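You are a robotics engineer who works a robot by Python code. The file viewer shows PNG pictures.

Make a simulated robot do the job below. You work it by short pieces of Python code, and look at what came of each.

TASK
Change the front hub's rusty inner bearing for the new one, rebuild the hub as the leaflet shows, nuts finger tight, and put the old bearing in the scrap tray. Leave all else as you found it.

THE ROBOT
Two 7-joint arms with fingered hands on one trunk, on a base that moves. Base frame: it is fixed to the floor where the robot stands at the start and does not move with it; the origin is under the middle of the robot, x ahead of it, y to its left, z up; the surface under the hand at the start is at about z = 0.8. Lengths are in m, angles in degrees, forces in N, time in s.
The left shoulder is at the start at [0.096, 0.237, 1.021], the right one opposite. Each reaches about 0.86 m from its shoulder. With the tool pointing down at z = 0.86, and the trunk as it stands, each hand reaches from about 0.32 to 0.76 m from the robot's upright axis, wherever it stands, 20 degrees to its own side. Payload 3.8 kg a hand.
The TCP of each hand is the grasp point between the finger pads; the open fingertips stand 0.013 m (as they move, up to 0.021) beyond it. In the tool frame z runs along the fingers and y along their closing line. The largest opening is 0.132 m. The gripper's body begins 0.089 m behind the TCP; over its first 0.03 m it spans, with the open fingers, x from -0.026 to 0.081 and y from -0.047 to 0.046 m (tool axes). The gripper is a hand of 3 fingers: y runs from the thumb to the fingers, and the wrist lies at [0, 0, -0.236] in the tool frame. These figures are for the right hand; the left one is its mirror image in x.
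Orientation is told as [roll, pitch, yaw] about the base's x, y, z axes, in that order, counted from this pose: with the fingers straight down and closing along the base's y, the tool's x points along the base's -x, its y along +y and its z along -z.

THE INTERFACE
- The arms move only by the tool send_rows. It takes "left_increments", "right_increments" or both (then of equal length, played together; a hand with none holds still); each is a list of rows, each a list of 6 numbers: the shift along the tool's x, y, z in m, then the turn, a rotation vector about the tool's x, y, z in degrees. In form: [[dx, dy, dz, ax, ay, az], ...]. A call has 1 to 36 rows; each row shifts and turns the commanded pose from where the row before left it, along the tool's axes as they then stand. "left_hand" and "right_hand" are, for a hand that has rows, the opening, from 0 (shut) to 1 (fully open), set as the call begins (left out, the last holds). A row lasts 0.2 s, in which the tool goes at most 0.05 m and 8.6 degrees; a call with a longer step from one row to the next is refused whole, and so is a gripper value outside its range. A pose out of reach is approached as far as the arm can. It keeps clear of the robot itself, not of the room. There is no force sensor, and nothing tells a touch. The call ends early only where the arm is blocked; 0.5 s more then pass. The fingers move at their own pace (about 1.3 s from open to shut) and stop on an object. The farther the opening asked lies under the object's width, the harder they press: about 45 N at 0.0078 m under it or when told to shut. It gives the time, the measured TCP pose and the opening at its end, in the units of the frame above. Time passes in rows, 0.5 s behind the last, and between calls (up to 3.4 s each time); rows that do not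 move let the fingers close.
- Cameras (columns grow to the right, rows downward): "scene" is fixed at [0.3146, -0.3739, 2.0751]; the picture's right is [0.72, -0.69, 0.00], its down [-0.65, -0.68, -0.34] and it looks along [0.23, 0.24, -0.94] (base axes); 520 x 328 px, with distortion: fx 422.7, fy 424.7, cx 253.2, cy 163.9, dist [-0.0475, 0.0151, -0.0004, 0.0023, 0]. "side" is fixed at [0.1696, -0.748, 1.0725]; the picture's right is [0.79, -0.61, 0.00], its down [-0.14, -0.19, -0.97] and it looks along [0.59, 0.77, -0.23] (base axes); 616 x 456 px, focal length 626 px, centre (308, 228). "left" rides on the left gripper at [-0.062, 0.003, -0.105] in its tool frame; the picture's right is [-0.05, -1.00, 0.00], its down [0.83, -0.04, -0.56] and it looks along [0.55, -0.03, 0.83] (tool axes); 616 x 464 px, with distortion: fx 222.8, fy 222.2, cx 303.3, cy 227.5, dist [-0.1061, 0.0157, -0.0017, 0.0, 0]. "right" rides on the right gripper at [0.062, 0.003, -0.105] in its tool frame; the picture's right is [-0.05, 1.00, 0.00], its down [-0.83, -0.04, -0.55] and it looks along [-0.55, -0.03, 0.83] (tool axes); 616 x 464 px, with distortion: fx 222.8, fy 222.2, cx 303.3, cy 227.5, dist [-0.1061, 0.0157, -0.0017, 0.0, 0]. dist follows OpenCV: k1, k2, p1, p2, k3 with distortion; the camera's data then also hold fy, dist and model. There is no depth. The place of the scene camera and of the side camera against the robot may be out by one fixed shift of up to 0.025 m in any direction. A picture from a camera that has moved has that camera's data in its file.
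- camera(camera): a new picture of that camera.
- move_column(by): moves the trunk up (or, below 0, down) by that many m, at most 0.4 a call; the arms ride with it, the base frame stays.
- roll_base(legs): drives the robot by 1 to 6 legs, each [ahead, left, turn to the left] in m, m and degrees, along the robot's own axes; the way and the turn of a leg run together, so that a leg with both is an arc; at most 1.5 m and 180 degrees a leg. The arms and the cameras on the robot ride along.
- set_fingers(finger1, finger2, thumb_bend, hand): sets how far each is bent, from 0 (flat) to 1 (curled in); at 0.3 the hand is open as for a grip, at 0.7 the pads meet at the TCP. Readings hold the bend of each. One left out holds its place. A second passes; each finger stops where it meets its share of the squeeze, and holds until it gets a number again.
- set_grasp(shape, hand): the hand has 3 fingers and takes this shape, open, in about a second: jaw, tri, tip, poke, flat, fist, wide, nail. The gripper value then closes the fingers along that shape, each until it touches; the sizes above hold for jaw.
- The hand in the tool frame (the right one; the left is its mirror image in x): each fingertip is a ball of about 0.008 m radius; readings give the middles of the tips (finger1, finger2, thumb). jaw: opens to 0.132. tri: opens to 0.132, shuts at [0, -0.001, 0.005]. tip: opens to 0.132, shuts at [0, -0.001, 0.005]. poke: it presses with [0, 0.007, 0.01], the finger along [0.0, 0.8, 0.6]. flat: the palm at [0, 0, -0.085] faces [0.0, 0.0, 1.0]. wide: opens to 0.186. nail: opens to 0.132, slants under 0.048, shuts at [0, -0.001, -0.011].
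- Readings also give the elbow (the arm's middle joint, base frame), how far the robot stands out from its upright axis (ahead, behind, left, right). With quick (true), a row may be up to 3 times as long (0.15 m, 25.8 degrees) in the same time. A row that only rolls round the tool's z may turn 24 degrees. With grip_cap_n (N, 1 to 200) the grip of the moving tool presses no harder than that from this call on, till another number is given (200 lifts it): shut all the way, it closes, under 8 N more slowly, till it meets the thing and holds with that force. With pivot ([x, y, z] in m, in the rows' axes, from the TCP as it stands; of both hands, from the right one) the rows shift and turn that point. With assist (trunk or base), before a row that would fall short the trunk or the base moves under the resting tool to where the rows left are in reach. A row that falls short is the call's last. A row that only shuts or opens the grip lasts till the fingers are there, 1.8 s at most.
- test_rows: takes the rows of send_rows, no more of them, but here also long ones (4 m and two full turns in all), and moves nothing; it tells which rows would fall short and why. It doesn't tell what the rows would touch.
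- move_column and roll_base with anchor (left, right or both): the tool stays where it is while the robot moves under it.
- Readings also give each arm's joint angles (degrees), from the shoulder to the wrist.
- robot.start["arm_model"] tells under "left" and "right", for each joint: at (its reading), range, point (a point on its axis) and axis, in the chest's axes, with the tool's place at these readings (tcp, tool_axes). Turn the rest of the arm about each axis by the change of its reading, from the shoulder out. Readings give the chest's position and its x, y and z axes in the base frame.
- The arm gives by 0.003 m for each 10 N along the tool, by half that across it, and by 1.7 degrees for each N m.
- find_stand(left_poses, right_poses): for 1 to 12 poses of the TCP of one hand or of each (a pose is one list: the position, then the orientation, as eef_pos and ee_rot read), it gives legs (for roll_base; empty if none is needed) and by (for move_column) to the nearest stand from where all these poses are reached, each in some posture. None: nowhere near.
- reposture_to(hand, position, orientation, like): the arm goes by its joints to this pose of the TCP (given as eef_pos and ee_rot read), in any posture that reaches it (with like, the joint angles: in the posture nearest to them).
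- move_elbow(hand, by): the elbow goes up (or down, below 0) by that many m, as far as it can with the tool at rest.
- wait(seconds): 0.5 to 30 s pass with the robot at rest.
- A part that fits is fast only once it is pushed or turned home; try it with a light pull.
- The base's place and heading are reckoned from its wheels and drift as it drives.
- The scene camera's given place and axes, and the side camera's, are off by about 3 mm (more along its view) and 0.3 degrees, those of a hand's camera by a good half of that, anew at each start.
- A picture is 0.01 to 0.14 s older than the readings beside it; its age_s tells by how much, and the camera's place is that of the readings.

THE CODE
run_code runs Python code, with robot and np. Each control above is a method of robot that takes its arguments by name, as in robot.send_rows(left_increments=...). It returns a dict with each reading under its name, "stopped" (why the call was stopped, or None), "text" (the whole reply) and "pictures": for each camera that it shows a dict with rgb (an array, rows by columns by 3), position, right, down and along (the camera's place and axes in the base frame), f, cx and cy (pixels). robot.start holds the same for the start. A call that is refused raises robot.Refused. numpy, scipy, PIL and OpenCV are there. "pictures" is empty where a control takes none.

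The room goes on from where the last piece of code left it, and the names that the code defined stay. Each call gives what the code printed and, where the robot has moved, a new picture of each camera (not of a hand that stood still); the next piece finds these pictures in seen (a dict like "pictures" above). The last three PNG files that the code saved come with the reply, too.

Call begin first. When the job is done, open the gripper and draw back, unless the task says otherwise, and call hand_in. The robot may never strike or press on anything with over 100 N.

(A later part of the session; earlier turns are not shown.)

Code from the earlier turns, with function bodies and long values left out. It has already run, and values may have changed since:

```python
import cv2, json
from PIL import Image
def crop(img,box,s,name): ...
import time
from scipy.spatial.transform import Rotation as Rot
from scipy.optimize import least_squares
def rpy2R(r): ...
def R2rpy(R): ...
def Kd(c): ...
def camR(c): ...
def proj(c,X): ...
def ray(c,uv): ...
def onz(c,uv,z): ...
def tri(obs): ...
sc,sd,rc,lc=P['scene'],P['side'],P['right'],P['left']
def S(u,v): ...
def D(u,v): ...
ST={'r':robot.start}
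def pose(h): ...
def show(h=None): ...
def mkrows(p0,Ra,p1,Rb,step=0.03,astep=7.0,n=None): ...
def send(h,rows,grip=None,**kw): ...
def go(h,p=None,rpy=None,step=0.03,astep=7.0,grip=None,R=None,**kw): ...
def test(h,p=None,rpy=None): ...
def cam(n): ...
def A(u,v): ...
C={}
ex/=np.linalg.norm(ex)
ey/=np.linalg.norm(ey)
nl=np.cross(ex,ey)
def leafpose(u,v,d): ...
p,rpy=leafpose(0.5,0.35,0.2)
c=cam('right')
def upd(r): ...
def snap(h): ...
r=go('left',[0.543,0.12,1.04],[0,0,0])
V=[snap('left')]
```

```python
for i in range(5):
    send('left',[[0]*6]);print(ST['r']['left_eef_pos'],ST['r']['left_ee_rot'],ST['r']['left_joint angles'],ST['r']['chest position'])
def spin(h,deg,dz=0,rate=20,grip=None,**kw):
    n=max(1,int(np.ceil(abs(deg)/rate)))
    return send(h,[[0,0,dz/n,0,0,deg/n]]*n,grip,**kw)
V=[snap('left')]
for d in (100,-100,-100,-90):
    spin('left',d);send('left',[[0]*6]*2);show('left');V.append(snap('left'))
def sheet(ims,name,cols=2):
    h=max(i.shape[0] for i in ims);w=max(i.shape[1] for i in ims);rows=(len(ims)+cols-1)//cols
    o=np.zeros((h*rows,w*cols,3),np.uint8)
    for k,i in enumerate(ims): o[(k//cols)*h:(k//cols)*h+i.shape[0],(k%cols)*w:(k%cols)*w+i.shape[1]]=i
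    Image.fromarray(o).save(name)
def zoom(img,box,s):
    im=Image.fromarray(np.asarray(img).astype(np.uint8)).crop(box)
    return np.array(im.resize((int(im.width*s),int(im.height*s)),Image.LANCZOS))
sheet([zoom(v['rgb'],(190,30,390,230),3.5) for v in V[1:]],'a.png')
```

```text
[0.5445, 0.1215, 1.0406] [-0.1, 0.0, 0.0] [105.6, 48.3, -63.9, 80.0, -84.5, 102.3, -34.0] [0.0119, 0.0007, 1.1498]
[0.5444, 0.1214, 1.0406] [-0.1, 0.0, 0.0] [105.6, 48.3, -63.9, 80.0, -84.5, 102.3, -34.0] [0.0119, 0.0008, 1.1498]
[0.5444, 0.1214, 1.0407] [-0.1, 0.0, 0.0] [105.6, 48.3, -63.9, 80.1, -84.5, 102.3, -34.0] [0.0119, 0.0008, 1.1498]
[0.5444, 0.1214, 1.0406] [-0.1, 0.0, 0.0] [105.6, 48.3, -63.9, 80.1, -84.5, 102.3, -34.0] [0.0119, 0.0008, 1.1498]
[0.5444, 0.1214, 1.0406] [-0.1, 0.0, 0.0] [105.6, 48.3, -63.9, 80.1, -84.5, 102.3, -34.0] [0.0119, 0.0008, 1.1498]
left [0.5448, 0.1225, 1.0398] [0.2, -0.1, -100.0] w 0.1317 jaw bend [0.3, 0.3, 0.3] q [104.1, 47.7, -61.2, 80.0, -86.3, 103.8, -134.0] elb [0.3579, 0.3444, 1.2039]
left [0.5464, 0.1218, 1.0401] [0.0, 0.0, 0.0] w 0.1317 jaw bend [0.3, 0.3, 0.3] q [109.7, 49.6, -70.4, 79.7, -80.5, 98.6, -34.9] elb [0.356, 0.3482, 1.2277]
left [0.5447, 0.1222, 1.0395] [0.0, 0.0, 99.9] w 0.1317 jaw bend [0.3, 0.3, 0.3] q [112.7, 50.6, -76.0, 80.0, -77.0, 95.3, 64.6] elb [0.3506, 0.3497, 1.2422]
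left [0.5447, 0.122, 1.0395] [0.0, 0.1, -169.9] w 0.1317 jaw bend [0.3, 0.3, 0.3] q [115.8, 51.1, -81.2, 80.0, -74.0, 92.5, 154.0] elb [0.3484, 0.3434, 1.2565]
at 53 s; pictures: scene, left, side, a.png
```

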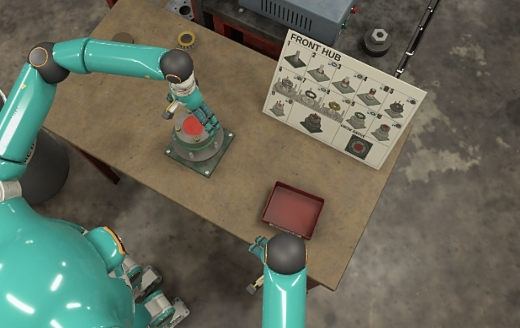

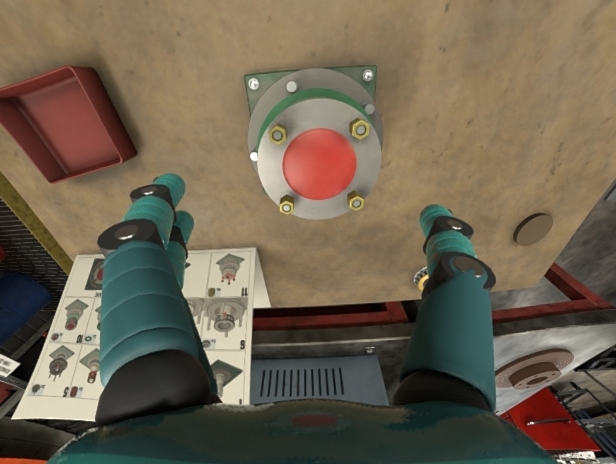

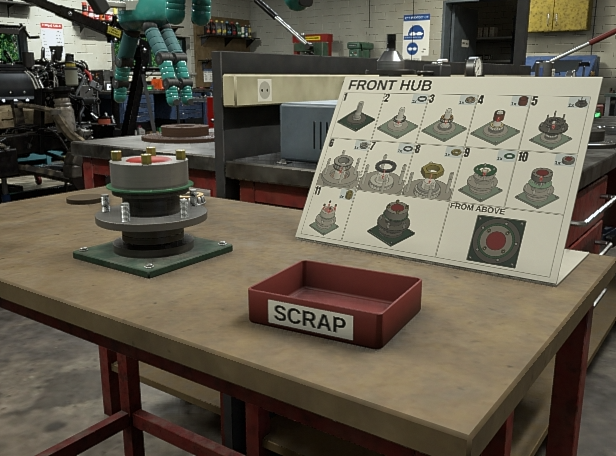

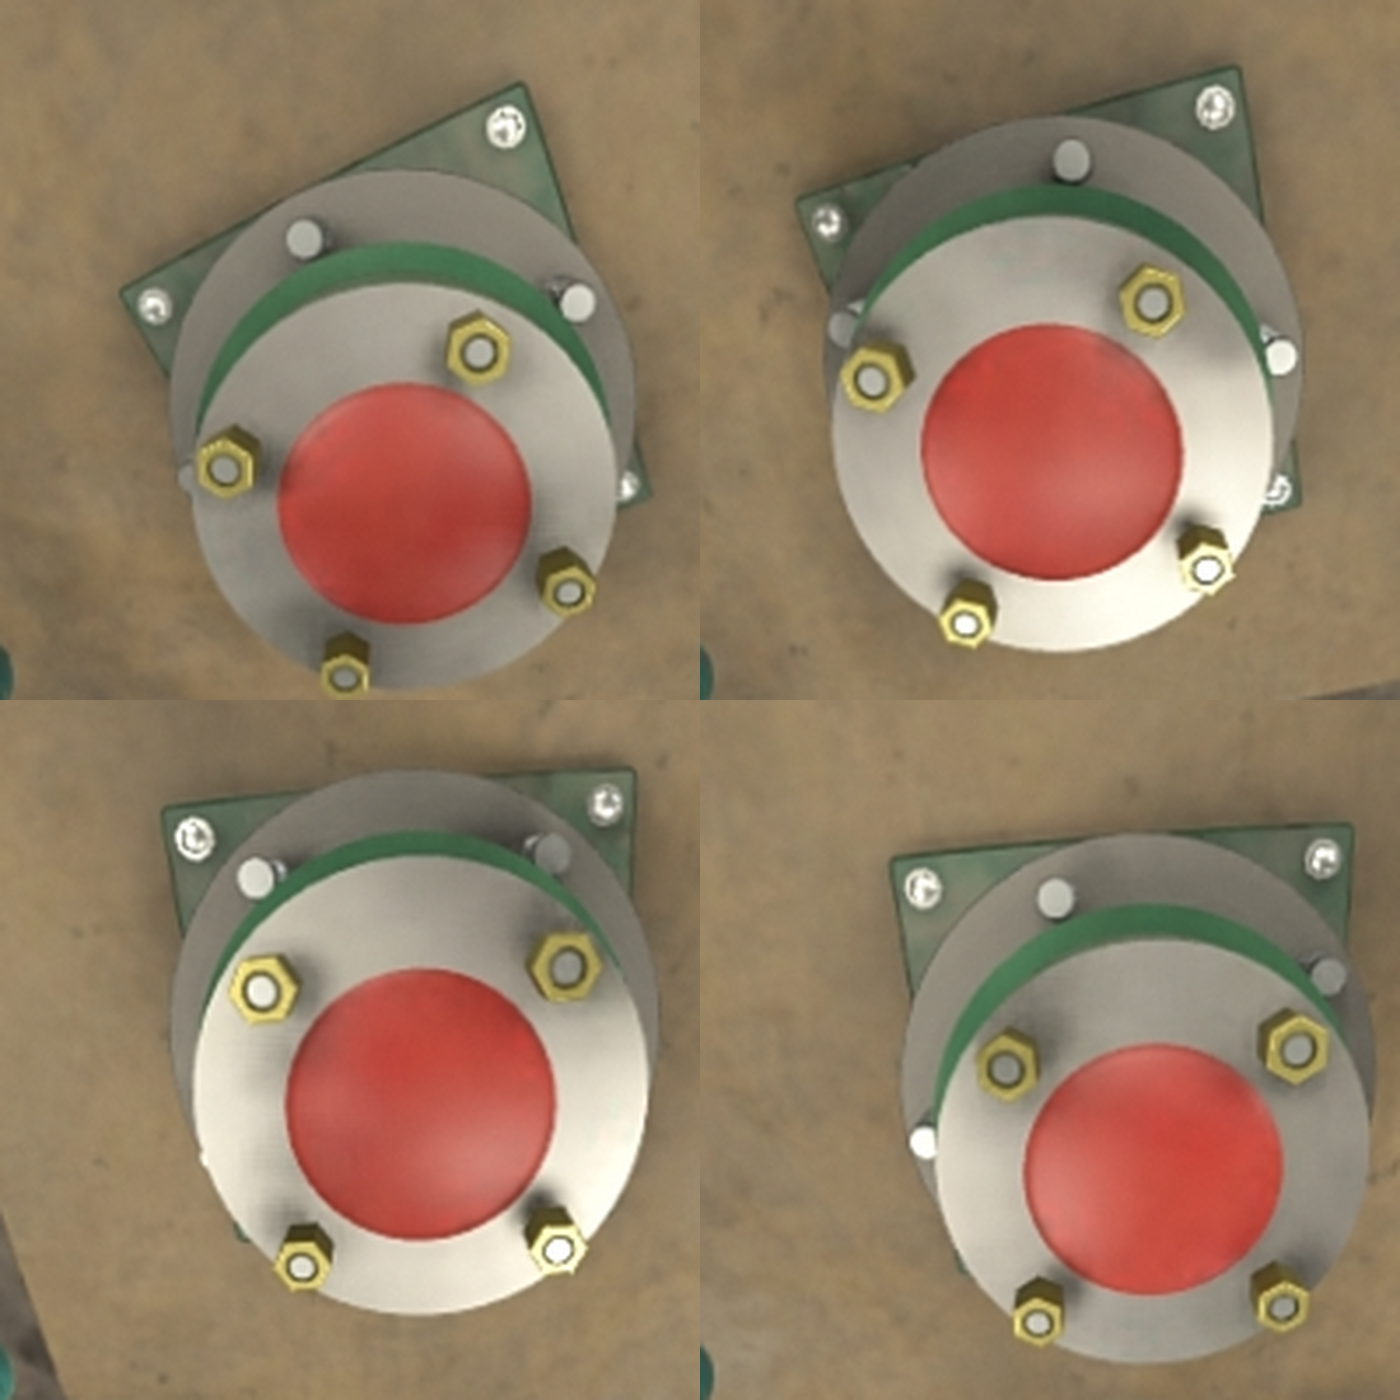

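```python
def Z(u,v,box=(190,30),s=3.5,W=700,H=700): return np.array([box[0]+(u%W+.5)/s-.5,box[1]+(v%H+.5)/s-.5])
clk={1:{'n':[(479,352),(225,469),(568,592),(345,678)],'s':[(506,127),(155,306),(626,486)],'w':[(304,239),(577,302)]},
2:{'n':[(1153,302),(872,381),(1207,569),(966,624)],'s':[(1214,107),(828,221),(1277,490)],'w':[(1071,160),(1280,356)]},
3:{'n':[(262,991),(567,968),(302,1266),(558,1250)],'s':[(194,838),(604,804)],'w':[(256,878),(553,853)]},
4:{'n':[(1006,1069),(1297,1050),(1038,1323),(1282,1307)],'s':[(923,888),(1323,859)],'w':[(1056,898),(1327,975),(924,1141)]}}
pts=[];obs=[]
for vi,d in clk.items():
    for k,l in d.items():
        for uv in l:
            z={'n':0.962,'s':0.818,'w':0.89}[k];X=onz(V[vi],Z(*uv),z)
            j=[i for i,(kk,Y) in enumerate(pts) if kk==k and np.linalg.norm(Y-X)<0.025]
            if not j: pts.append((k,X));j=[len(pts)-1]
            obs.append((vi,j[0],Z(*uv)))
def corr(c,m):
    Rc=camR(c);d=dict(c);d['position']=np.array(c['position'])+Rc.T@m[:3]
    Rn=Rot.from_rotvec(m[3:6]).as_matrix()@Rc;d['right'],d['down'],d['along']=Rn;return d
def res(x):
    m=x[:6];Pn=x[6:].reshape(-1,3)
    r=[(proj(corr(V[vi],m),Pn[j])[0]-uv)/0.4 for vi,j,uv in obs]
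    return np.r_[np.concatenate(r),m[:3]/0.002,m[3:]/np.radians(0.2)]
s=least_squares(res,np.r_[np.zeros(6),np.concatenate([p[1] for p in pts])])
print(s.x[:3],np.degrees(s.x[3:6]));print(np.round(s.fun[:-6].reshape(-1,2)*0.4,1).T)
for (k,_),X in zip(pts,s.x[6:].reshape(-1,3)): print(k,X)
ML=s.x[:6].copy();PT=s.x[6:].reshape(-1,3)
N=np.array([X for (k,_),X in zip(pts,PT) if k=='n']);print(N.mean(0),np.linalg.norm(N-N.mean(0),axis=1))
for v in V: print(v['tp'],v['tR'].T@(v['position']-v['tp']))
```

```text
[-0.0016 -0.0052 -0.0036] [-0.2306 -0.0609 -0.0175]
[[-0.9 -0.8 -1.  -1.  -0.4  0.2 -1.2 -0.4 -0.3  0.9  1.2  1.   1.1  0.2  0.7  0.1  0.   0.7 -0.5 -0.5 -0.6 -0.3 -0.5  0.6 -0.2 -0.   0.4  0.2  0.3  0.5 -0.
   0.  -0.3 -0.2  0.9]
 [ 0.4  0.5  0.5  0.4  0.2  0.2  0.4  0.   0.4  0.3  0.1  0.2  0.1 -0.1  0.4  0.1 -0.   0.2 -0.5 -0.7 -0.3 -0.7  0.2 -0.4 -0.1  0.  -0.3 -0.1 -0.1  0.3 -0.3
  -0.5 -0.4  0.2 -0.2]]
n [0.5217 0.091  0.9379]
n [0.5919 0.1127 0.9377]
n [0.5005 0.1609 0.9382]
n [0.5704 0.1825 0.9381]
s [0.4907 0.0325 0.7687]
s [0.6508 0.0821 0.764 ]
s [0.4419 0.1913 0.7709]
w [0.5689 0.0618 0.8603]
w [0.4819 0.0915 0.8635]
s [0.6015 0.2411 0.771 ]
w [0.5113 0.0397 3.9836]
w [0.4835 0.1834 0.8607]
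w [-0.0782 -0.1374  5.0466]
[0.5462 0.1368 0.938 ] [0.0519 0.0517 0.0516 0.0518]
[0.5444 0.1214 1.0406] [-0.0611  0.0035 -0.1035]
[0.5448 0.1225 1.0398] [-0.0621  0.0024 -0.1047]
[0.5464 0.1218 1.0401] [-0.0615  0.0043 -0.1038]
[0.5447 0.1222 1.0395] [-0.0608  0.003  -0.1041]
[0.5447 0.122  1.0395] [-0.0609  0.0042 -0.1046]
at 53 s; pictures: none, as the robot has not moved
```

```python
for p,yaw in [((0.60,0.18,1.04),150),((0.50,0.07,1.02),90),((0.55,0.135,1.005),45),((0.49,0.19,1.03),0),((0.55,0.13,1.10),0)]:
    go('left',p,[0,0,yaw],astep=8);send('left',[[0]*6]*3);show('left');V.append(snap('left'))
sheet([v['rgb'][:300,100:520] for v in V[5:]],'a.png',3)
```

```text
left [0.6005, 0.1789, 1.0409] [0.1, -0.1, 149.8] w 0.1317 jaw bend [0.3, 0.3, 0.3] q [112.9, 49.8, -79.0, 63.7, -77.6, 96.0, 98.7] elb [0.3545, 0.3395, 1.241]
left [0.5004, 0.0708, 1.0189] [0.0, 0.0, 90.0] w 0.1317 jaw bend [0.3, 0.3, 0.3] q [111.9, 47.5, -75.3, 89.6, -77.6, 92.7, 66.8] elb [0.3561, 0.3309, 1.237]
left [0.5499, 0.1335, 1.0059] [0.1, 0.0, 45.2] w 0.1317 jaw bend [0.3, 0.3, 0.3] q [107.1, 51.1, -73.3, 81.3, -81.4, 94.3, 9.2] elb [0.3521, 0.3587, 1.2143]
left [0.4908, 0.1923, 1.0291] [0.1, -0.5, -0.1] w 0.1317 jaw bend [0.3, 0.3, 0.3] q [105.2, 65.9, -69.0, 99.7, -78.1, 96.2, -31.6] elb [0.3115, 0.4301, 1.2247]
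left [0.5487, 0.1299, 1.1021] [0.0, 0.2, 0.1] w 0.1317 jaw bend [0.3, 0.3, 0.3] q [115.5, 49.6, -69.0, 73.6, -77.6, 104.9, -38.0] elb [0.3503, 0.3355, 1.2555]
at 64 s; pictures: scene, left, side, a.png
```

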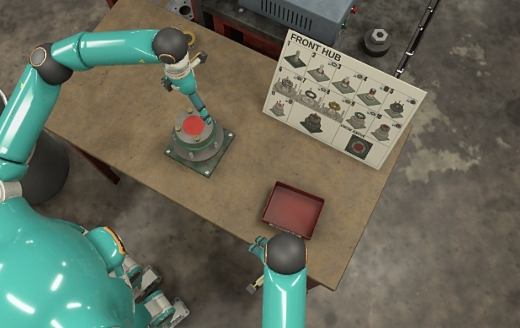

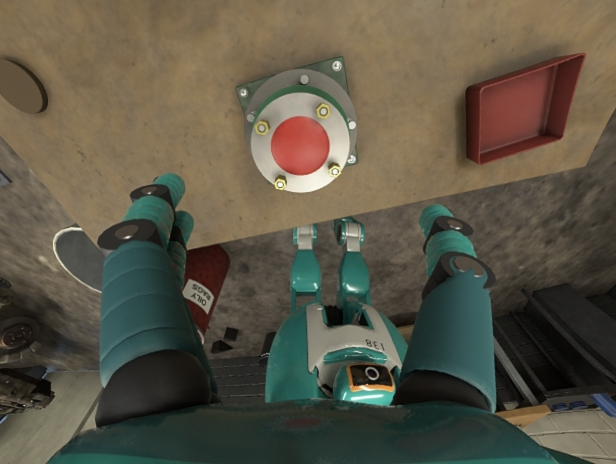

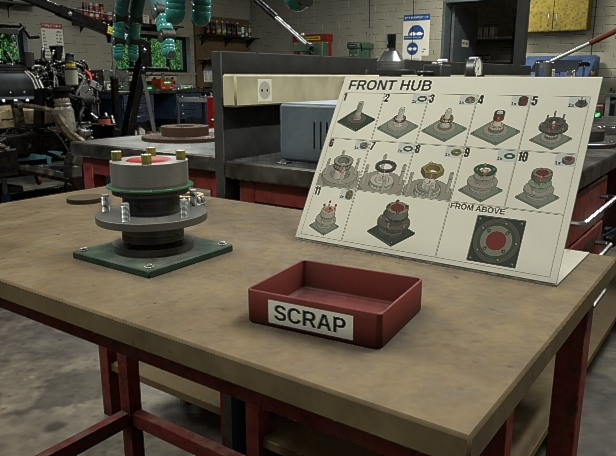

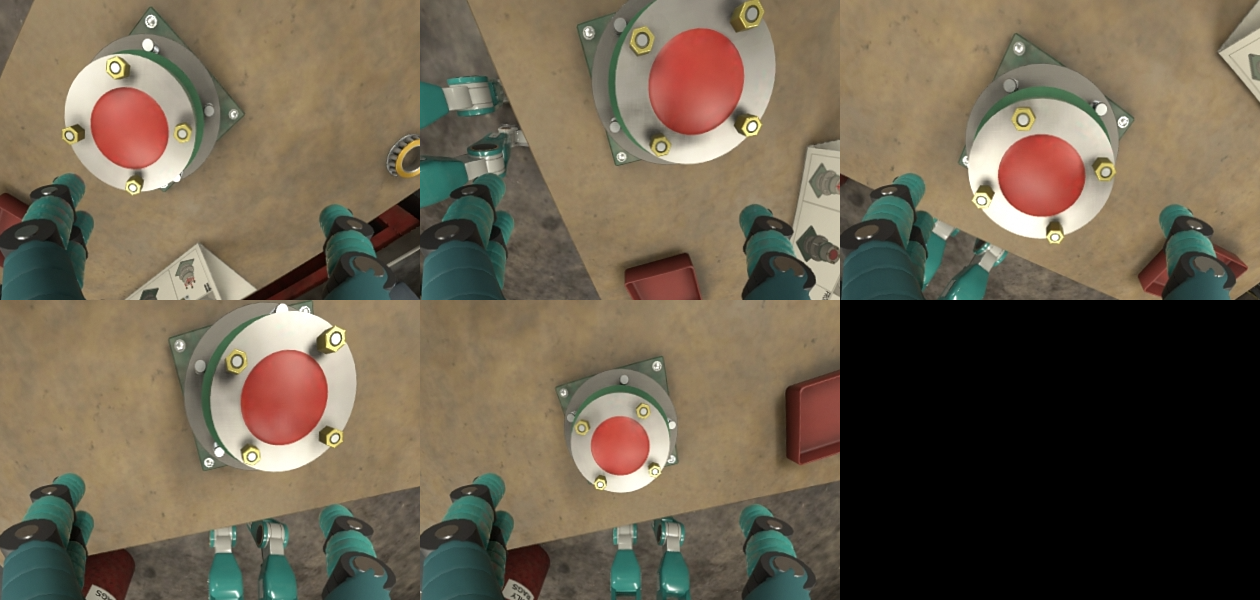

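```python
from scipy import ndimage as ndi
def studs_in_nuts(c,s=4):
    im=cv2.resize(c['rgb'].astype(np.uint8),None,fx=s,fy=s,interpolation=cv2.INTER_CUBIC).astype(float)
    r,g,b=im[...,0],im[...,1],im[...,2]
    m=((g-b)>0.3*g)&(g>0.82*r)&(g<1.05*r)&(g>60)
    m=ndi.binary_closing(m,iterations=2)
    h=ndi.binary_fill_holes(m)&~m
    L,n=ndi.label(h);out=[]
    for i,sl in enumerate(ndi.find_objects(L)):
        yy,xx=np.nonzero(L[sl]==i+1)
        if 15*s*s<len(yy)<200*s*s:
            out.append(((xx.mean()+sl[1].start+.5)/s-.5,(yy.mean()+sl[0].start+.5)/s-.5,np.sqrt(len(yy)/np.pi)/s))
    return np.array(out)
for v in V: print(studs_in_nuts(v).round(1).tolist())
```

```text
[[318.1, 112.8, 4.6], [237.6, 135.3, 4.3], [264.5, 205.5, 3.5]]
[[326.4, 130.3, 4.5], [253.8, 163.7, 3.9], [352.0, 198.9, 3.5], [288.1, 223.2, 3.2], [223.2, 304.2, 7.1]]
[[319.0, 116.1, 4.6], [238.7, 138.5, 4.3], [265.5, 207.9, 3.5]]
[[351.4, 106.0, 4.8], [264.4, 112.8, 4.7], [275.8, 181.9, 2.8], [275.8, 191.6, 3.5]]
[[360.3, 129.5, 4.4], [277.0, 135.0, 4.3], [350.9, 196.0, 2.4], [356.1, 203.1, 3.4], [286.1, 207.6, 3.3]]
[[214.8, 67.3, 5.1], [281.9, 133.4, 4.4], [169.1, 135.4, 4.0]]
[[431.3, 13.6, 6.5], [419.6, 24.2, 3.7], [321.7, 39.9, 6.5], [431.7, 126.2, 4.8], [340.6, 146.4, 4.8], [549.1, 291.9, 2.4]]
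[[282.7, 119.3, 5.8], [365.4, 171.7, 4.7], [314.2, 227.4, 3.1]]
[[435.4, 38.4, 5.7], [336.6, 60.9, 5.6], [434.5, 137.9, 4.3], [351.5, 156.3, 4.5]]
[[323.1, 111.1, 3.5], [261.3, 127.7, 3.4]]
at 64 s; pictures: none, as the robot has not moved
```

```python
n0=np.array([[0.525,0.096,0.96],[0.586,0.115,0.96],[0.568,0.176,0.96],[0.506,0.157,0.96]])
s0=np.array([[0.498,0.046,0.815],[0.637,0.089,0.815],[0.594,0.228,0.815],[0.455,0.185,0.815]])
P0=np.r_[n0,s0];obs=[]
for vi,v in enumerate(V):
    d=studs_in_nuts(v);pr=proj(v,n0)
    for j in range(4):
        k=np.argmin(np.linalg.norm(d[:,:2]-pr[j],axis=1))
        if np.linalg.norm(d[k,:2]-pr[j])<7 and d[k,2]>3.15: obs.append((vi,j,d[k,:2]))
for vi,d in clk.items():
    for uv in d['s']:
        j=np.argmin(np.linalg.norm(proj(V[vi],s0)-Z(*uv),axis=1));obs.append((vi,4+j,Z(*uv)))
for vi,l in {5:[(151,21),(233,114)],6:[(588,33),(621,156)],7:[(1019,48),(1123,122)],8:[(179,345),(208,463)],9:[(563,392),(657,365),(672,459)]}.items():
    for u,v in l:
        uv=np.array([100+u%420,v%300.]);j=np.argmin(np.linalg.norm(proj(V[vi],s0)-uv,axis=1));obs.append((vi,4+j,uv))
def res(x):
    m=x[:6];Pn=x[6:30].reshape(-1,3);e=x[30:].reshape(-1,6)
    r=[(proj(corr(V[vi],m+e[vi]),Pn[j])[0]-uv)/(0.25 if j<4 else 0.5) for vi,j,uv in obs]
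    return np.r_[np.concatenate(r),m[:3]/0.002,m[3:]/np.radians(0.2),(e/np.array([0.0005]*3+[np.radians(0.1)]*3)).ravel()]
s=least_squares(res,np.r_[np.zeros(6),P0.ravel(),np.zeros(6*len(V))],loss='soft_l1')
print(len(obs),s.x[:3],np.degrees(s.x[3:6]));print(np.round(s.fun[:2*len(obs)].reshape(-1,2)*0.3,1).T)
ML=s.x[:6].copy();PT=s.x[6:30].reshape(-1,3);print(PT)
e=s.x[30:].reshape(-1,6);print(np.c_[e[:,:3]*1000,np.degrees(e[:,3:])].round(2))
N=PT[:4];print(N.mean(0),np.linalg.norm(N-N.mean(0),axis=1),PT[4:].mean(0),np.linalg.norm(PT[4:]-PT[4:].mean(0),axis=1))
cov=np.linalg.inv(s.jac.T@s.jac);print(np.sqrt(np.diag(cov))[:12])
```

```text
53 [-0.0015  0.0006  0.0004] [-0.0829 -0.1173  0.0047]
[[ 0.  -0.1 -0.  -0.1  0.1 -0.  -0.1 -0.1  0.   0.1  0.  -0.  -0.1  0.1  0.2 -0.  -0.1  0.  -0.  -0.   0.1 -0.1 -0.1 -0.  -0.   0.   0.  -0.  -0.1  0.1  0.2
  -0.   0.   0.1 -0.4  0.1  0.2 -0.5 -0.1  0.2 -0.1 -0.1 -0.1  0.3  0.1  0.1 -0.   0.1  0.   0.2  0.1 -0.1 -0.5]
 [ 0.  -0.  -0.  -0.1  0.1  0.1  0.  -0.1  0.   0.  -0.1  0.  -0.1 -0.   0.   0.1 -0.  -0.   0.   0.   0.1  0.   0.  -0.1  0.2 -0.   0.1 -0.1 -0.  -0.  -0.2
   0.  -0.1  0.   0.  -0.1  0.1 -0.1  0.   0.1 -0.  -0.3 -0.1  0.  -0.2  0.4 -0.2 -0.1  0.2 -0.2  0.1  0.2  0.1]]
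[[0.5245 0.0946 0.9599]
 [0.5871 0.114  0.9601]
 [0.5677 0.1764 0.9599]
 [0.5053 0.1571 0.9599]
 [0.4972 0.0429 0.8103]
 [0.6385 0.0866 0.8124]
 [0.5951 0.228  0.8108]
 [0.4532 0.1844 0.8105]]
[[-0.21 -0.13 -0.12 -0.02  0.03  0.  ]
 [-0.74  0.14  0.25  0.03  0.11  0.02]
 [ 0.39 -0.17  0.12 -0.02 -0.08  0.01]
 [-0.14 -0.85 -0.23 -0.05  0.02 -0.02]
 [ 0.42  0.02 -0.04 -0.03 -0.04  0.02]
 [ 0.03  0.22 -0.04 -0.   -0.02 -0.01]
 [-0.85  0.01  0.29  0.03  0.06  0.02]
 [ 0.07  0.55 -0.08 -0.01 -0.01 -0.03]
 [ 0.13 -0.01 -0.16 -0.   -0.07 -0.  ]
 [ 0.29  0.03  0.07  0.07 -0.01 -0.01]]
[0.5462 0.1355 0.9599] [0.0463 0.0462 0.0463 0.0462] [0.546  0.1355 0.811 ] [0.1047 0.1046 0.1047 0.1049]
[0.0004 0.0012 0.0018 0.0016 0.0021 0.0026 0.0003 0.0003 0.0023 0.0003 0.0003 0.0023]
at 64 s; pictures: none, as the robot has not moved
```

```python
HC=np.array([0.5461,0.1355])
X7=np.array([PT[3],PT[0],PT[1],PT[2],PT[7],PT[4],PT[5]])
usc=np.array([S(343,449),S(409,484),S(449,421),S(384,385),S(308,529),S(444,604),S(526,471)])
usd=np.array([D(331,155),D(480,172),D(653,151),D(505,136),D(169,643),D(495,727),D(861,614)])
def fitfix(c,X,uv):
    f=lambda m: np.r_[(proj(corr(c,m),X)-uv).ravel()/0.3,m[:3]/0.02,m[3:]/np.radians(0.3)]
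    s=least_squares(f,np.zeros(6));print(camR(c).T@s.x[:3],np.degrees(s.x[3:]),np.round(s.fun[:-6]*0.3,1));return s.x
MSC=fitfix(sc,X7,usc);MSD=fitfix(sd,X7,usd)
def side(): return corr(cam('side'),MSD)
def scene(): return corr(cam('scene'),MSC)
def LV(): 
    return corr(snap('left'),ML)
sd2=corr(sd,MSD);sc2=corr(sc,MSC)
def axis_meas(c,uv,ctr=None):
    # point on the plane through the axis, facing the camera: gives (radial offset, z)
    ctr=HC if ctr is None else ctr
    p=np.array(c['position']);n=np.r_[ctr-p[:2],0];n/=np.linalg.norm(n);v=ray(c,uv)
    X=p+v*((np.r_[ctr,0]-p)@n)/(v@n);t=np.array([n[1],-n[0],0]);return round(float((X[:2]-ctr)@t[:2]),4),round(float(X[2]),4)
for n,a in [('capTL',(296,205)),('capTR',(691,197)),('gaskL',(279,333)),('gaskR',(719,319)),('topflL',(311,362)),('neckL',(361,400)),('neckR',(648,400)),('flTL',(225,484)),('flBL',(227,512)),('flTR',(788,455)),('lowL',(361,585)),('lowR',(670,575)),('baseL',(315,620)),('baseR',(719,605))]:
    print(n,axis_meas(sd2,D(*a)))
def circ(ctr,r,z,n=72):
    a=np.linspace(0,2*np.pi,n+1);return np.c_[ctr[0]+r*np.cos(a),ctr[1]+r*np.sin(a),np.full(n+1,z)]
def overlay(c,box,s,curves=(),pts=(),name=None):
    im=np.ascontiguousarray(zoom(c['rgb'],box,s))
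    cols=[(0,255,255),(255,0,255),(0,255,0),(255,255,0),(255,128,0),(80,80,255)]
    for i,cv_ in enumerate(curves):
        uv=(proj(c,cv_)-box[:2]+.5)*s-.5
        for q in uv: cv2.circle(im,(int(q[0]*16),int(q[1]*16)),16,cols[i%6],-1,cv2.LINE_AA,4)
    for i,X in enumerate(pts):
        q=((proj(c,X)-box[:2]+.5)*s-.5)[0];cv2.drawMarker(im,(int(round(q[0])),int(round(q[1]))),cols[i%6],cv2.MARKER_CROSS,14,1)
    if name: Image.fromarray(im).save(name)
    return im
overlay(sd2,(80,130,230,270),8,[circ(HC,0.054,0.948),circ(HC,0.060,0.914),circ(HC,0.077,0.876),circ(HC,0.055,0.83)],PT,'a.png')
overlay(corr(V[7],ML),(210,70,400,260),6,[circ(HC,0.054,0.948),circ(HC,0.060,0.914),circ(HC,0.077,0.876)],PT,'b.png');
```

```text
[0.0021 0.0117 0.0177] [0.4099 0.0404 0.0714] [-0.1 -0.3 -0.  -0.2  0.2 -0.3 -0.   0.3  0.1  0.3  0.1  0.  -0.1  0.3]
[-0.0051 -0.0122 -0.0056] [-0.0167  0.045   0.1784] [ 0.7 -0.1  0.2 -0.3 -0.5 -0.4  0.1 -0.   0.1  0.5 -0.1  0.4 -0.5 -0.2]
capTL (-0.0578, 0.9457)
capTR (0.0579, 0.9448)
gaskL (-0.0653, 0.9074)
gaskR (0.0648, 0.9067)
topflL (-0.0568, 0.8983)
neckL (-0.0431, 0.886)
neckR (0.0421, 0.8822)
flTL (-0.0841, 0.8621)
flBL (-0.0841, 0.8534)
flTR (0.0845, 0.8627)
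lowL (-0.0468, 0.8284)
lowR (0.0464, 0.826)
baseL (-0.061, 0.8182)
baseR (0.0612, 0.8154)
at 64 s; pictures: a.png, b.png
```

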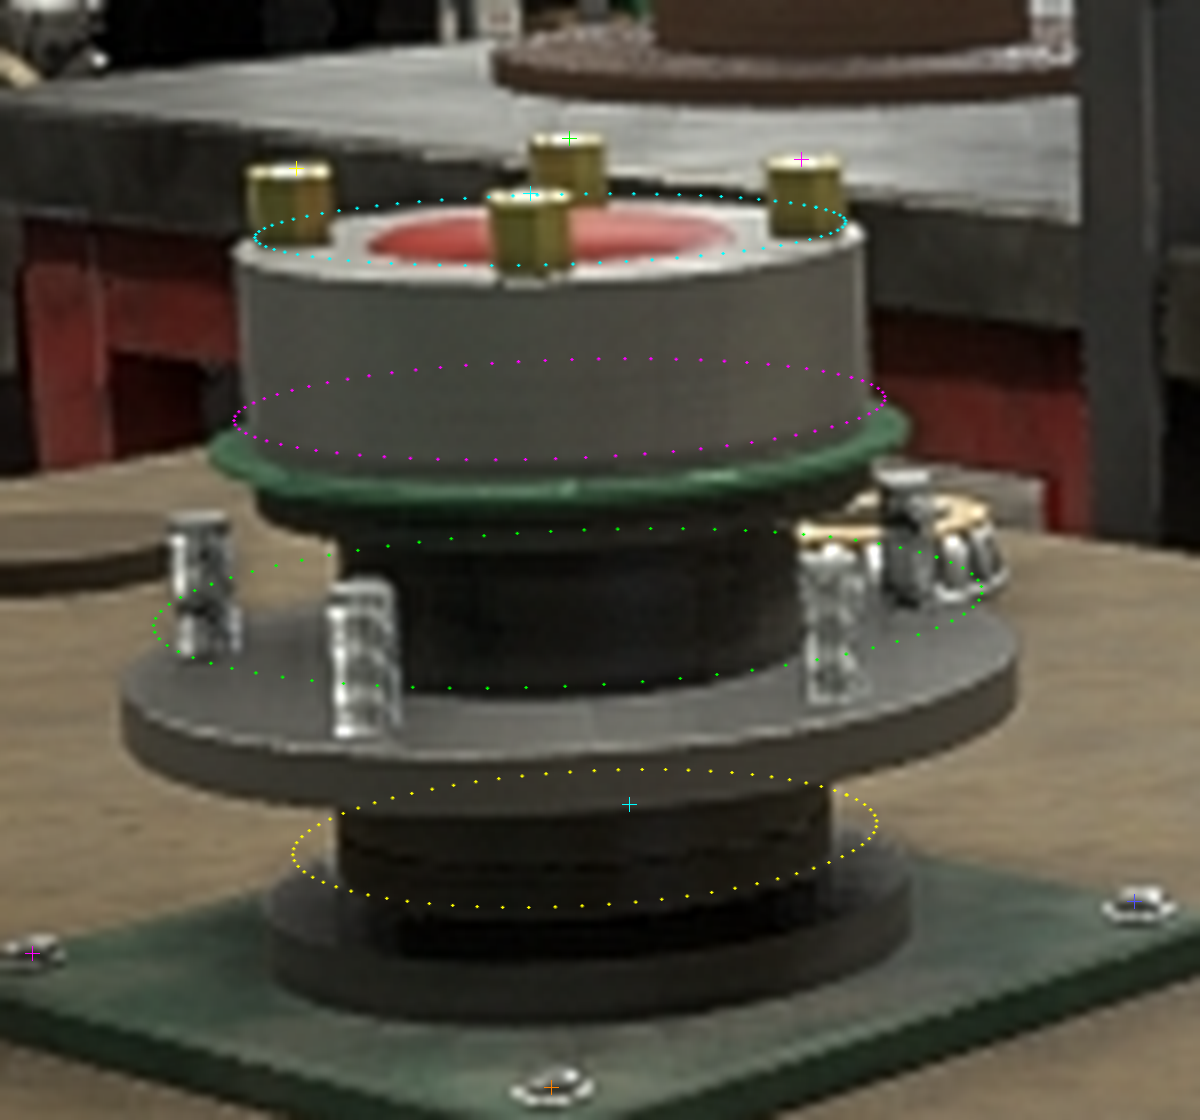

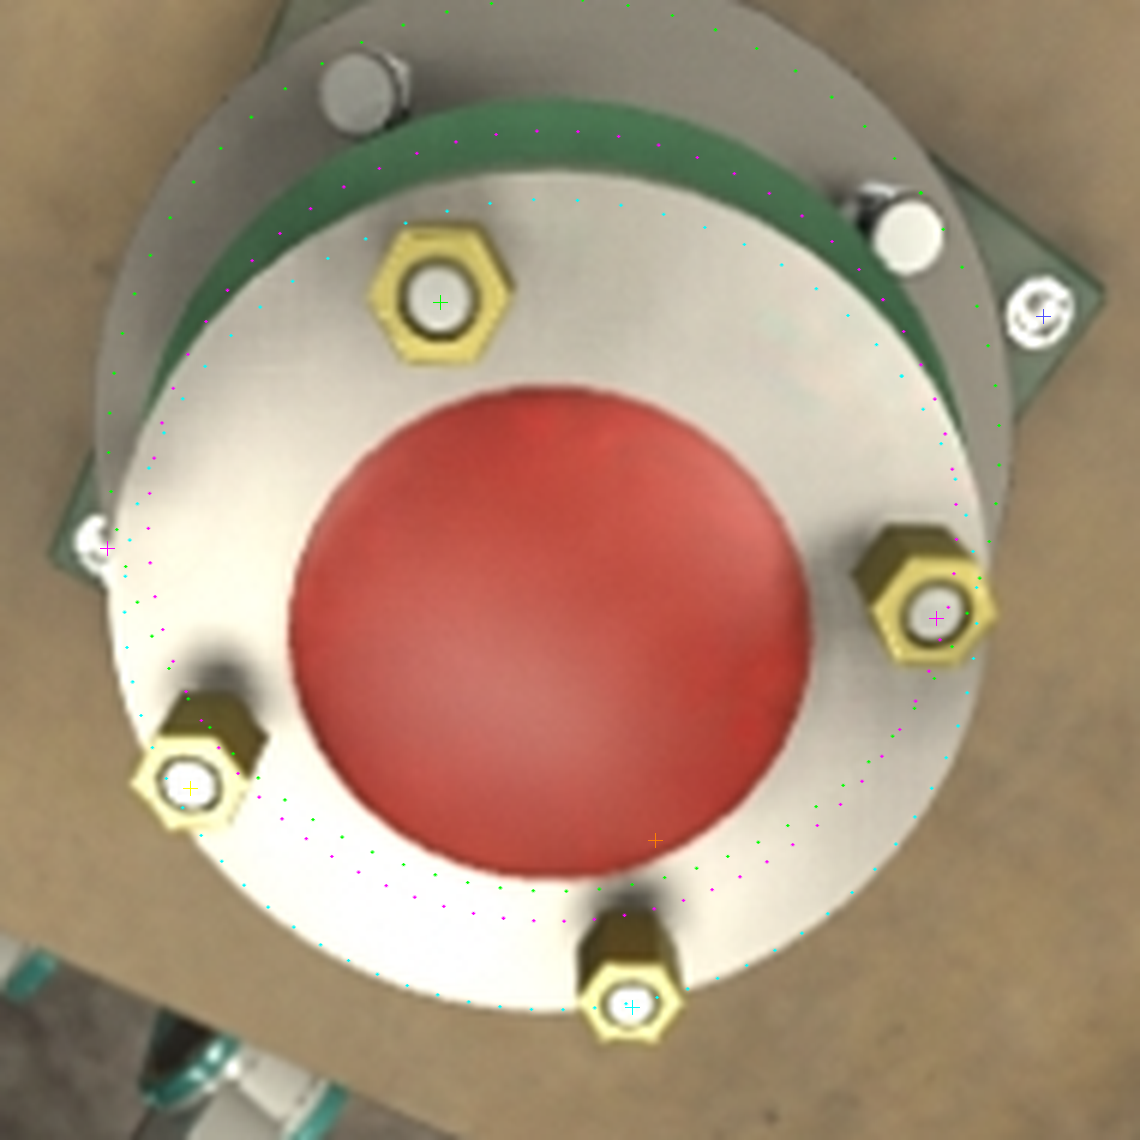

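```python
def ortho(c,ctr,z,half,res=0.0001):
    n=int(round(2*half/res));g=(np.arange(n)-(n-1)/2)*res
    X=np.stack([ctr[0]-g[:,None]+0*g[None,:],ctr[1]-g[None,:]+0*g[:,None],np.full((n,n),z)],-1).reshape(-1,3)
    uv=proj(c,X).reshape(n,n,2).astype(np.float32)
    return cv2.remap(c['rgb'].astype(np.uint8),uv[...,0],uv[...,1],cv2.INTER_CUBIC)
def mark(im,res=0.0001,radii=(),col=(0,255,255)):
    im=np.ascontiguousarray(im);n=im.shape[0];c=(n-1)/2
    cv2.drawMarker(im,(int(c),int(c)),col,cv2.MARKER_CROSS,12,1)
    for r in radii:
        for a in np.arange(0,360,10): cv2.circle(im,(int(round(c+r/res*np.cos(np.radians(a)))),int(round(c+r/res*np.sin(np.radians(a))))),1,col,-1)
    return im
def samp(c,X):
    uv=proj(c,X.reshape(-1,3));im=c['rgb'].astype(float)
    return np.stack([ndi.map_coordinates(im[...,k],[uv[:,1],uv[:,0]],order=1,mode='nearest') for k in range(3)],-1).reshape(X.shape[:-1]+(3,))
def hexfit(c,ctr,z,af=0.013,search=0.0015,d=0.0005):
    # returns centre and the direction (deg, mod 60) of a flat's normal
    def score(x):
        a=np.radians(x[2]+60*np.arange(6))[:,None];t=np.linspace(-0.22,0.22,7)[None,:]*af
        def P_(r): return np.stack([x[0]+r*np.cos(a)-t*np.sin(a),x[1]+r*np.sin(a)+t*np.cos(a),z+0*a*t],-1)
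        return np.sqrt(np.linalg.norm(samp(c,P_(af/2-d))-samp(c,P_(af/2+d)),axis=-1)).mean()
    from scipy.optimize import minimize
    best=max(((score([ctr[0]+i,ctr[1]+j,a]),ctr[0]+i,ctr[1]+j,a) for i in np.linspace(-search,search,5) for j in np.linspace(-search,search,5) for a in range(0,60,6)))
    r=minimize(lambda y:-score([best[1]+y[0]*1e-3,best[2]+y[1]*1e-3,best[3]+y[2]*10]),[0,0,0],method='Nelder-Mead',options=dict(initial_simplex=np.r_[np.zeros((1,3)),np.eye(3)*0.3],xatol=0.01,fatol=1e-3))
    return np.array([best[1]+r.x[0]*1e-3,best[2]+r.x[1]*1e-3]),round((best[3]+r.x[2]*10)%60,1),round(-r.fun,1)
ims=[]
for j in range(4):
    for vi in (7,8,6):
        c=corr(V[vi],ML);print(j,vi,hexfit(c,PT[j],0.96));ims.append(mark(ortho(c,PT[j],0.96,0.014),radii=(0.0065,0.003)))
sheet(ims,'a.png',3)
CMD={h:pose(h) for h in ('left','right')}
def integ(p,R,rows,pivot=None):
    pv=np.zeros(3) if pivot is None else np.array(pivot,float)
    for r in rows:
        Rn=R@Rot.from_rotvec(np.radians(r[3:])).as_matrix();p=p+R@pv+R@np.array(r[:3])-Rn@pv;R=Rn
    return p,R
def send(h,rows,grip=None,**kw):
    r=None
    for i in range(0,len(rows),36):
        a={h+'_increments':[[float(x) for x in q] for q in rows[i:i+36]]}
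        if grip is not None: a[h+'_hand']=float(grip)
        r=upd(robot.send_rows(**a,**kw))
        if r.get('stopped') or 'out of reach' in r['text']:
            CMD[h]=pose(h);ST['fail']=True;return r
        CMD[h]=integ(*CMD[h],rows[i:i+36],kw.get('pivot'))
    return r
def sync(h,g=0.3):
    p,R=CMD[h];pm,Rm=pose(h);CMD[h]=(p+g*(pm-p),R@Rot.from_rotvec(g*Rot.from_matrix(R.T@Rm).as_rotvec()).as_matrix())
def err(h):
    p,R=CMD[h];pm,Rm=pose(h);return np.round((pm-p)*1000,1),np.round(np.degrees(Rot.from_matrix(Rm@R.T).as_rotvec()),1)
def go(h,p=None,rpy=None,step=0.03,astep=8.0,grip=None,R=None,settle=1,**kw):
    p0,Ra=CMD[h]
    p1=p0 if p is None else np.array(p,float)
    Rb=R if R is not None else (Ra if rpy is None else rpy2R(rpy))
    return send(h,mkrows(p0,Ra,p1,Rb,step,astep)+[[0]*6]*settle,grip,**kw)
def tips(h):
    return np.array(ST['r'][h+'_fingertips'])
```

```text
0 7 (array([0.5251, 0.0955]), np.float64(48.3), np.float64(10.7))
0 8 (array([0.5246, 0.0954]), np.float64(51.2), np.float64(9.5))
0 6 (array([0.5257, 0.0947]), np.float64(50.1), np.float64(7.9))
1 7 (array([0.5876, 0.115 ]), np.float64(47.8), np.float64(8.4))
1 8 (array([0.5865, 0.1144]), np.float64(47.7), np.float64(11.8))
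1 6 (array([0.588 , 0.1143]), np.float64(48.7), np.float64(11.0))
2 7 (array([0.5679, 0.1766]), np.float64(47.0), np.float64(7.5))
2 8 (array([0.5675, 0.177 ]), np.float64(47.1), np.float64(8.0))
2 6 (array([0.5688, 0.1768]), np.float64(47.2), np.float64(9.4))
3 7 (array([0.5058, 0.1573]), np.float64(48.9), np.float64(10.1))
3 8 (array([0.5051, 0.1573]), np.float64(46.3), np.float64(8.9))
3 6 (array([0.5063, 0.1574]), np.float64(45.9), np.float64(9.4))
at 64 s; pictures: a.png
```

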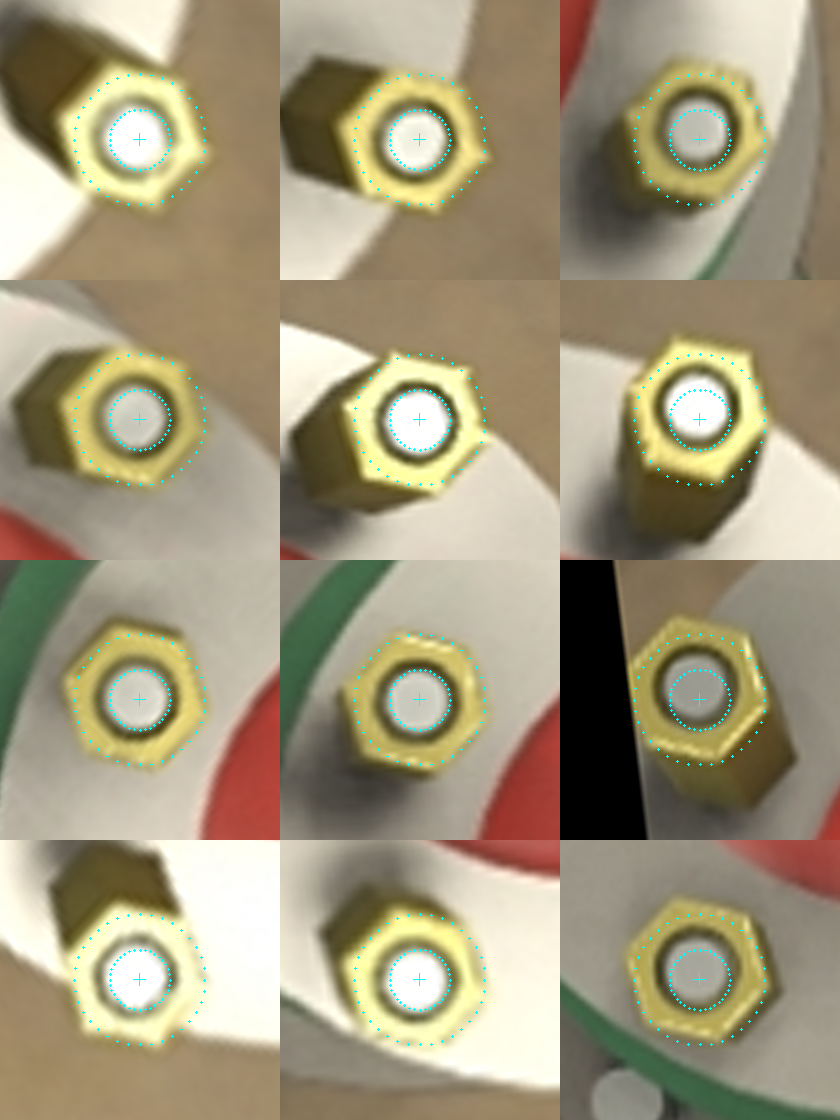

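```python
def toolpos(X,yaw,off):
    return np.array(X)-rpy2R([0,0,yaw])@np.array(off)
NOFF=np.array([0,0.0025,0])
t0=time.time()
go('left',toolpos([*PT[0][:2],1.02],-102.8,NOFF),[0,0,-102.8],grip=0.2,settle=3);print(err('left'));sync('left',0.5)
go('left',toolpos([*PT[0][:2],0.980],-102.8,NOFF),[0,0,-102.8],step=0.01,settle=3);print(err('left'));show('left');print(tips('left'),time.time()-t0)
def tipsW(h):
    p,R=pose(h);return p+tips(h)@R.T
def sph(c,X,r=0.008):
    v=X-np.array(c['position']);v/=np.linalg.norm(v);a=np.cross(v,[0.3,0.2,1]);a/=np.linalg.norm(a);b=np.cross(v,a)
    t=np.linspace(0,2*np.pi,25)[:,None];return X+r*(np.cos(t)*a+np.sin(t)*b)
c=LV();sdv=side()
overlay(c,(220,110,400,290),6,[sph(c,X) for X in tipsW('left')],PT[:4],'a.png')
overlay(sdv,(95,90,205,190),10,[sph(sdv,X) for X in tipsW('left')],PT[:4],'b.png');
```

```text
(array([-0.4,  2. , -0.8]), array([-0.2,  0.6, -0.2]))
(array([ 1.4,  0.7, -1.6]), array([-0. , -0.2,  0. ]))
left [0.5235, 0.0959, 0.9784] [0.2, 0.0, -102.8] w 0.0264 jaw bend [0.62, 0.62, 0.62] q [101.1, 46.6, -67.4, 87.3, -87.1, 95.5, -130.2] elb [0.36, 0.3458, 1.1846]
[[-0.0116  0.0206  0.0052]
 [ 0.0124  0.0205  0.0054]
 [ 0.0005 -0.0223  0.004 ]] 6.907013416290283
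at 69 s; pictures: scene, left, side, a.png, b.png
```

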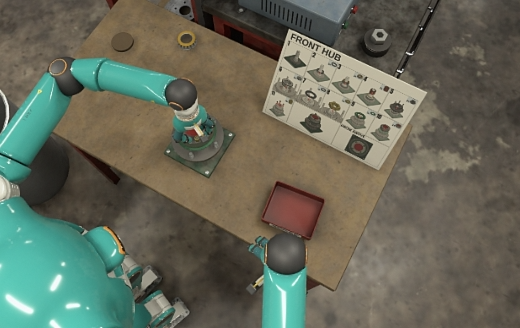

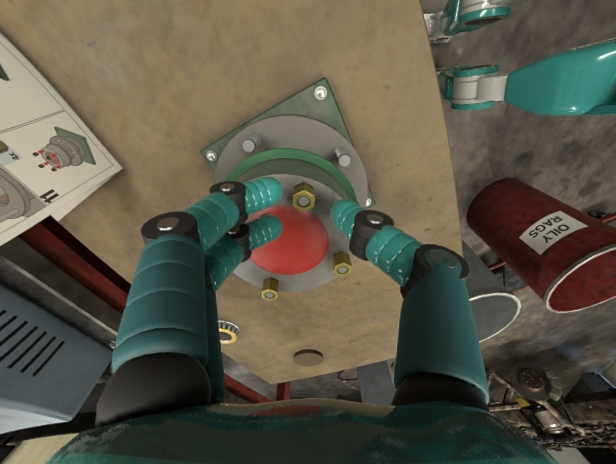

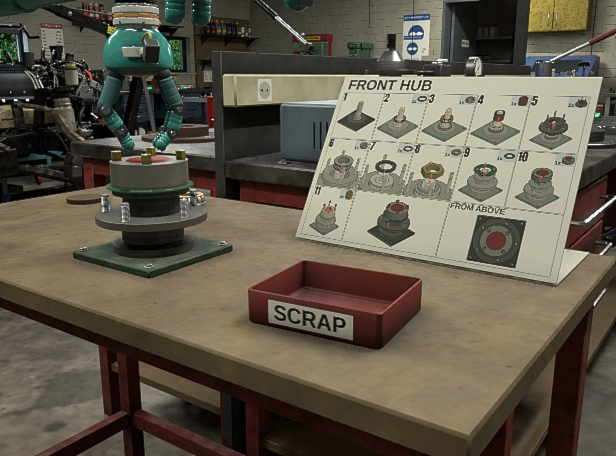

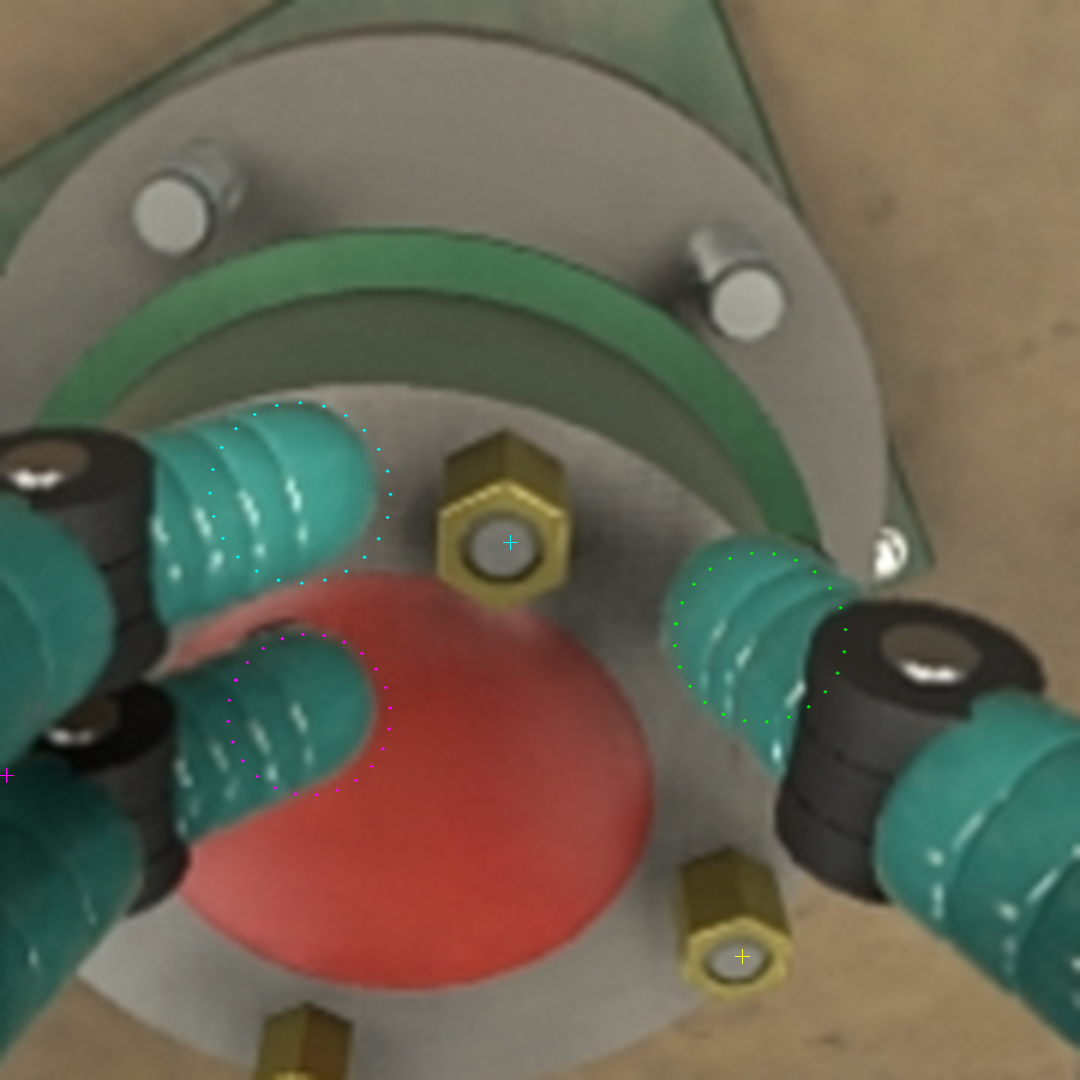

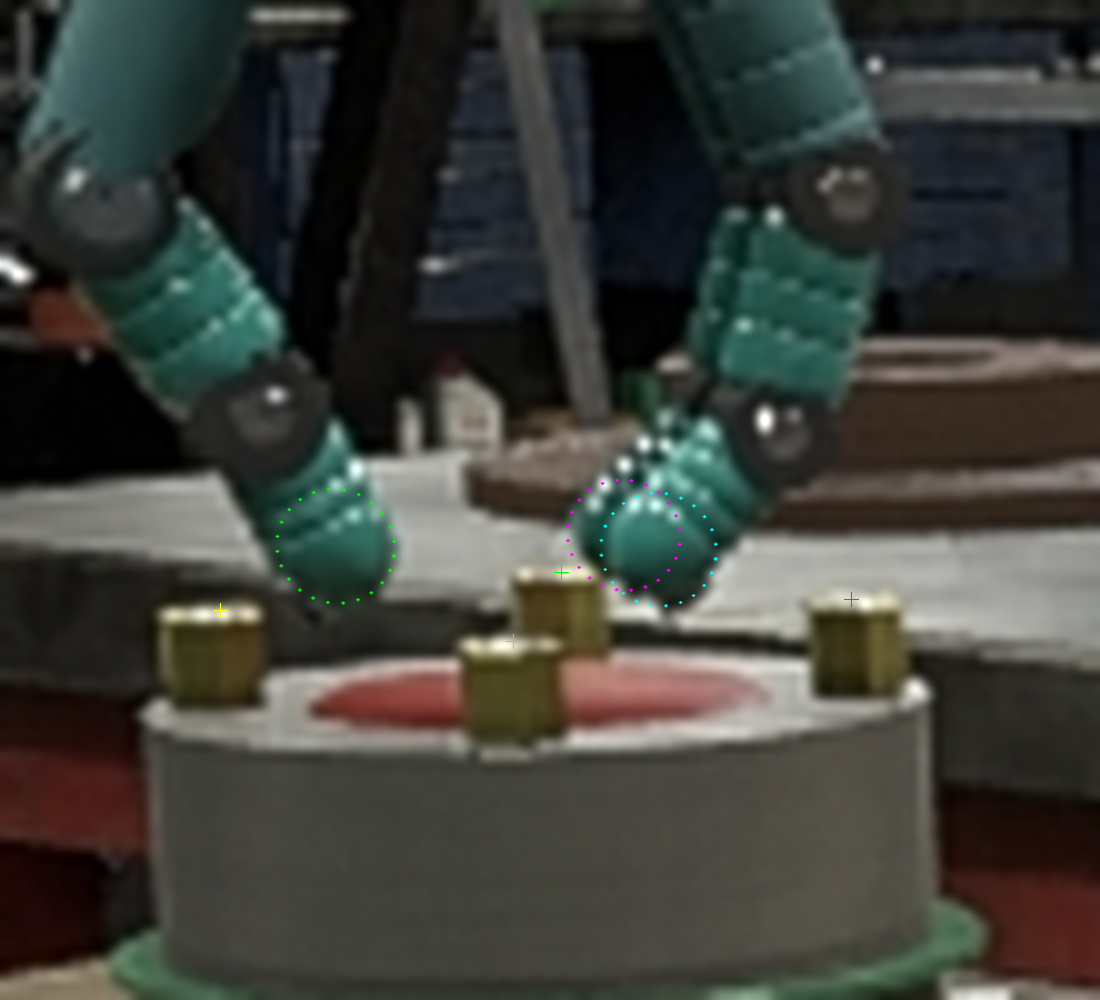

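```python
sync('left',0.4)
go('left',toolpos([*PT[0][:2],0.9608],-102.8,NOFF),[0,0,-102.8],step=0.005,settle=3);print(err('left'));show('left');print(tips('left'))
c0=LV();s0_=side();T0=tipsW('left')
send('left',[[0]*6]*6,grip=0,grip_cap_n=10);print(err('left'));show('left');print(tips('left'))
c=LV();sdv=side()
sheet([overlay(c0,(240,150,380,270),5,[sph(c0,X) for X in T0],PT[:4]),overlay(c,(240,150,380,270),5,[sph(c,X) for X in tipsW('left')],PT[:4]),
overlay(s0_,(105,120,192,180),8,[sph(sdv,X) for X in T0],PT[:4]),overlay(sdv,(105,120,192,180),8,[sph(sdv,X) for X in tipsW('left')],PT[:4])],'a.png')
```

```text
(array([-0.8, -2.1,  1.2]), array([-0.1, -0.3, -0.1]))
left [0.5213, 0.0931, 0.962] [0.3, 0.0, -102.9] w 0.0268 jaw bend [0.62, 0.62, 0.62] q [99.6, 46.3, -68.1, 88.0, -88.4, 93.9, -129.8] elb [0.3586, 0.3451, 1.1718]
[[-0.0116  0.0206  0.0052]
 [ 0.0118  0.0221  0.0054]
 [ 0.0005 -0.0223  0.004 ]]
(array([-2.2,  1.5, -0.1]), array([ 0.2,  0.1, -0.1]))
left [0.5199, 0.0967, 0.9607] [-0.1, 0.2, -102.9] w 0.0 jaw bend [0.75, 0.74, 0.71] q [99.5, 46.4, -68.2, 88.2, -88.2, 94.3, -129.7] elb [0.3611, 0.345, 1.1744]
[[-0.0124 -0.004   0.0019]
 [ 0.0127 -0.0002  0.0024]
 [ 0.0004 -0.0034  0.002 ]]
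at 74 s; pictures: scene, left, side, a.png
```

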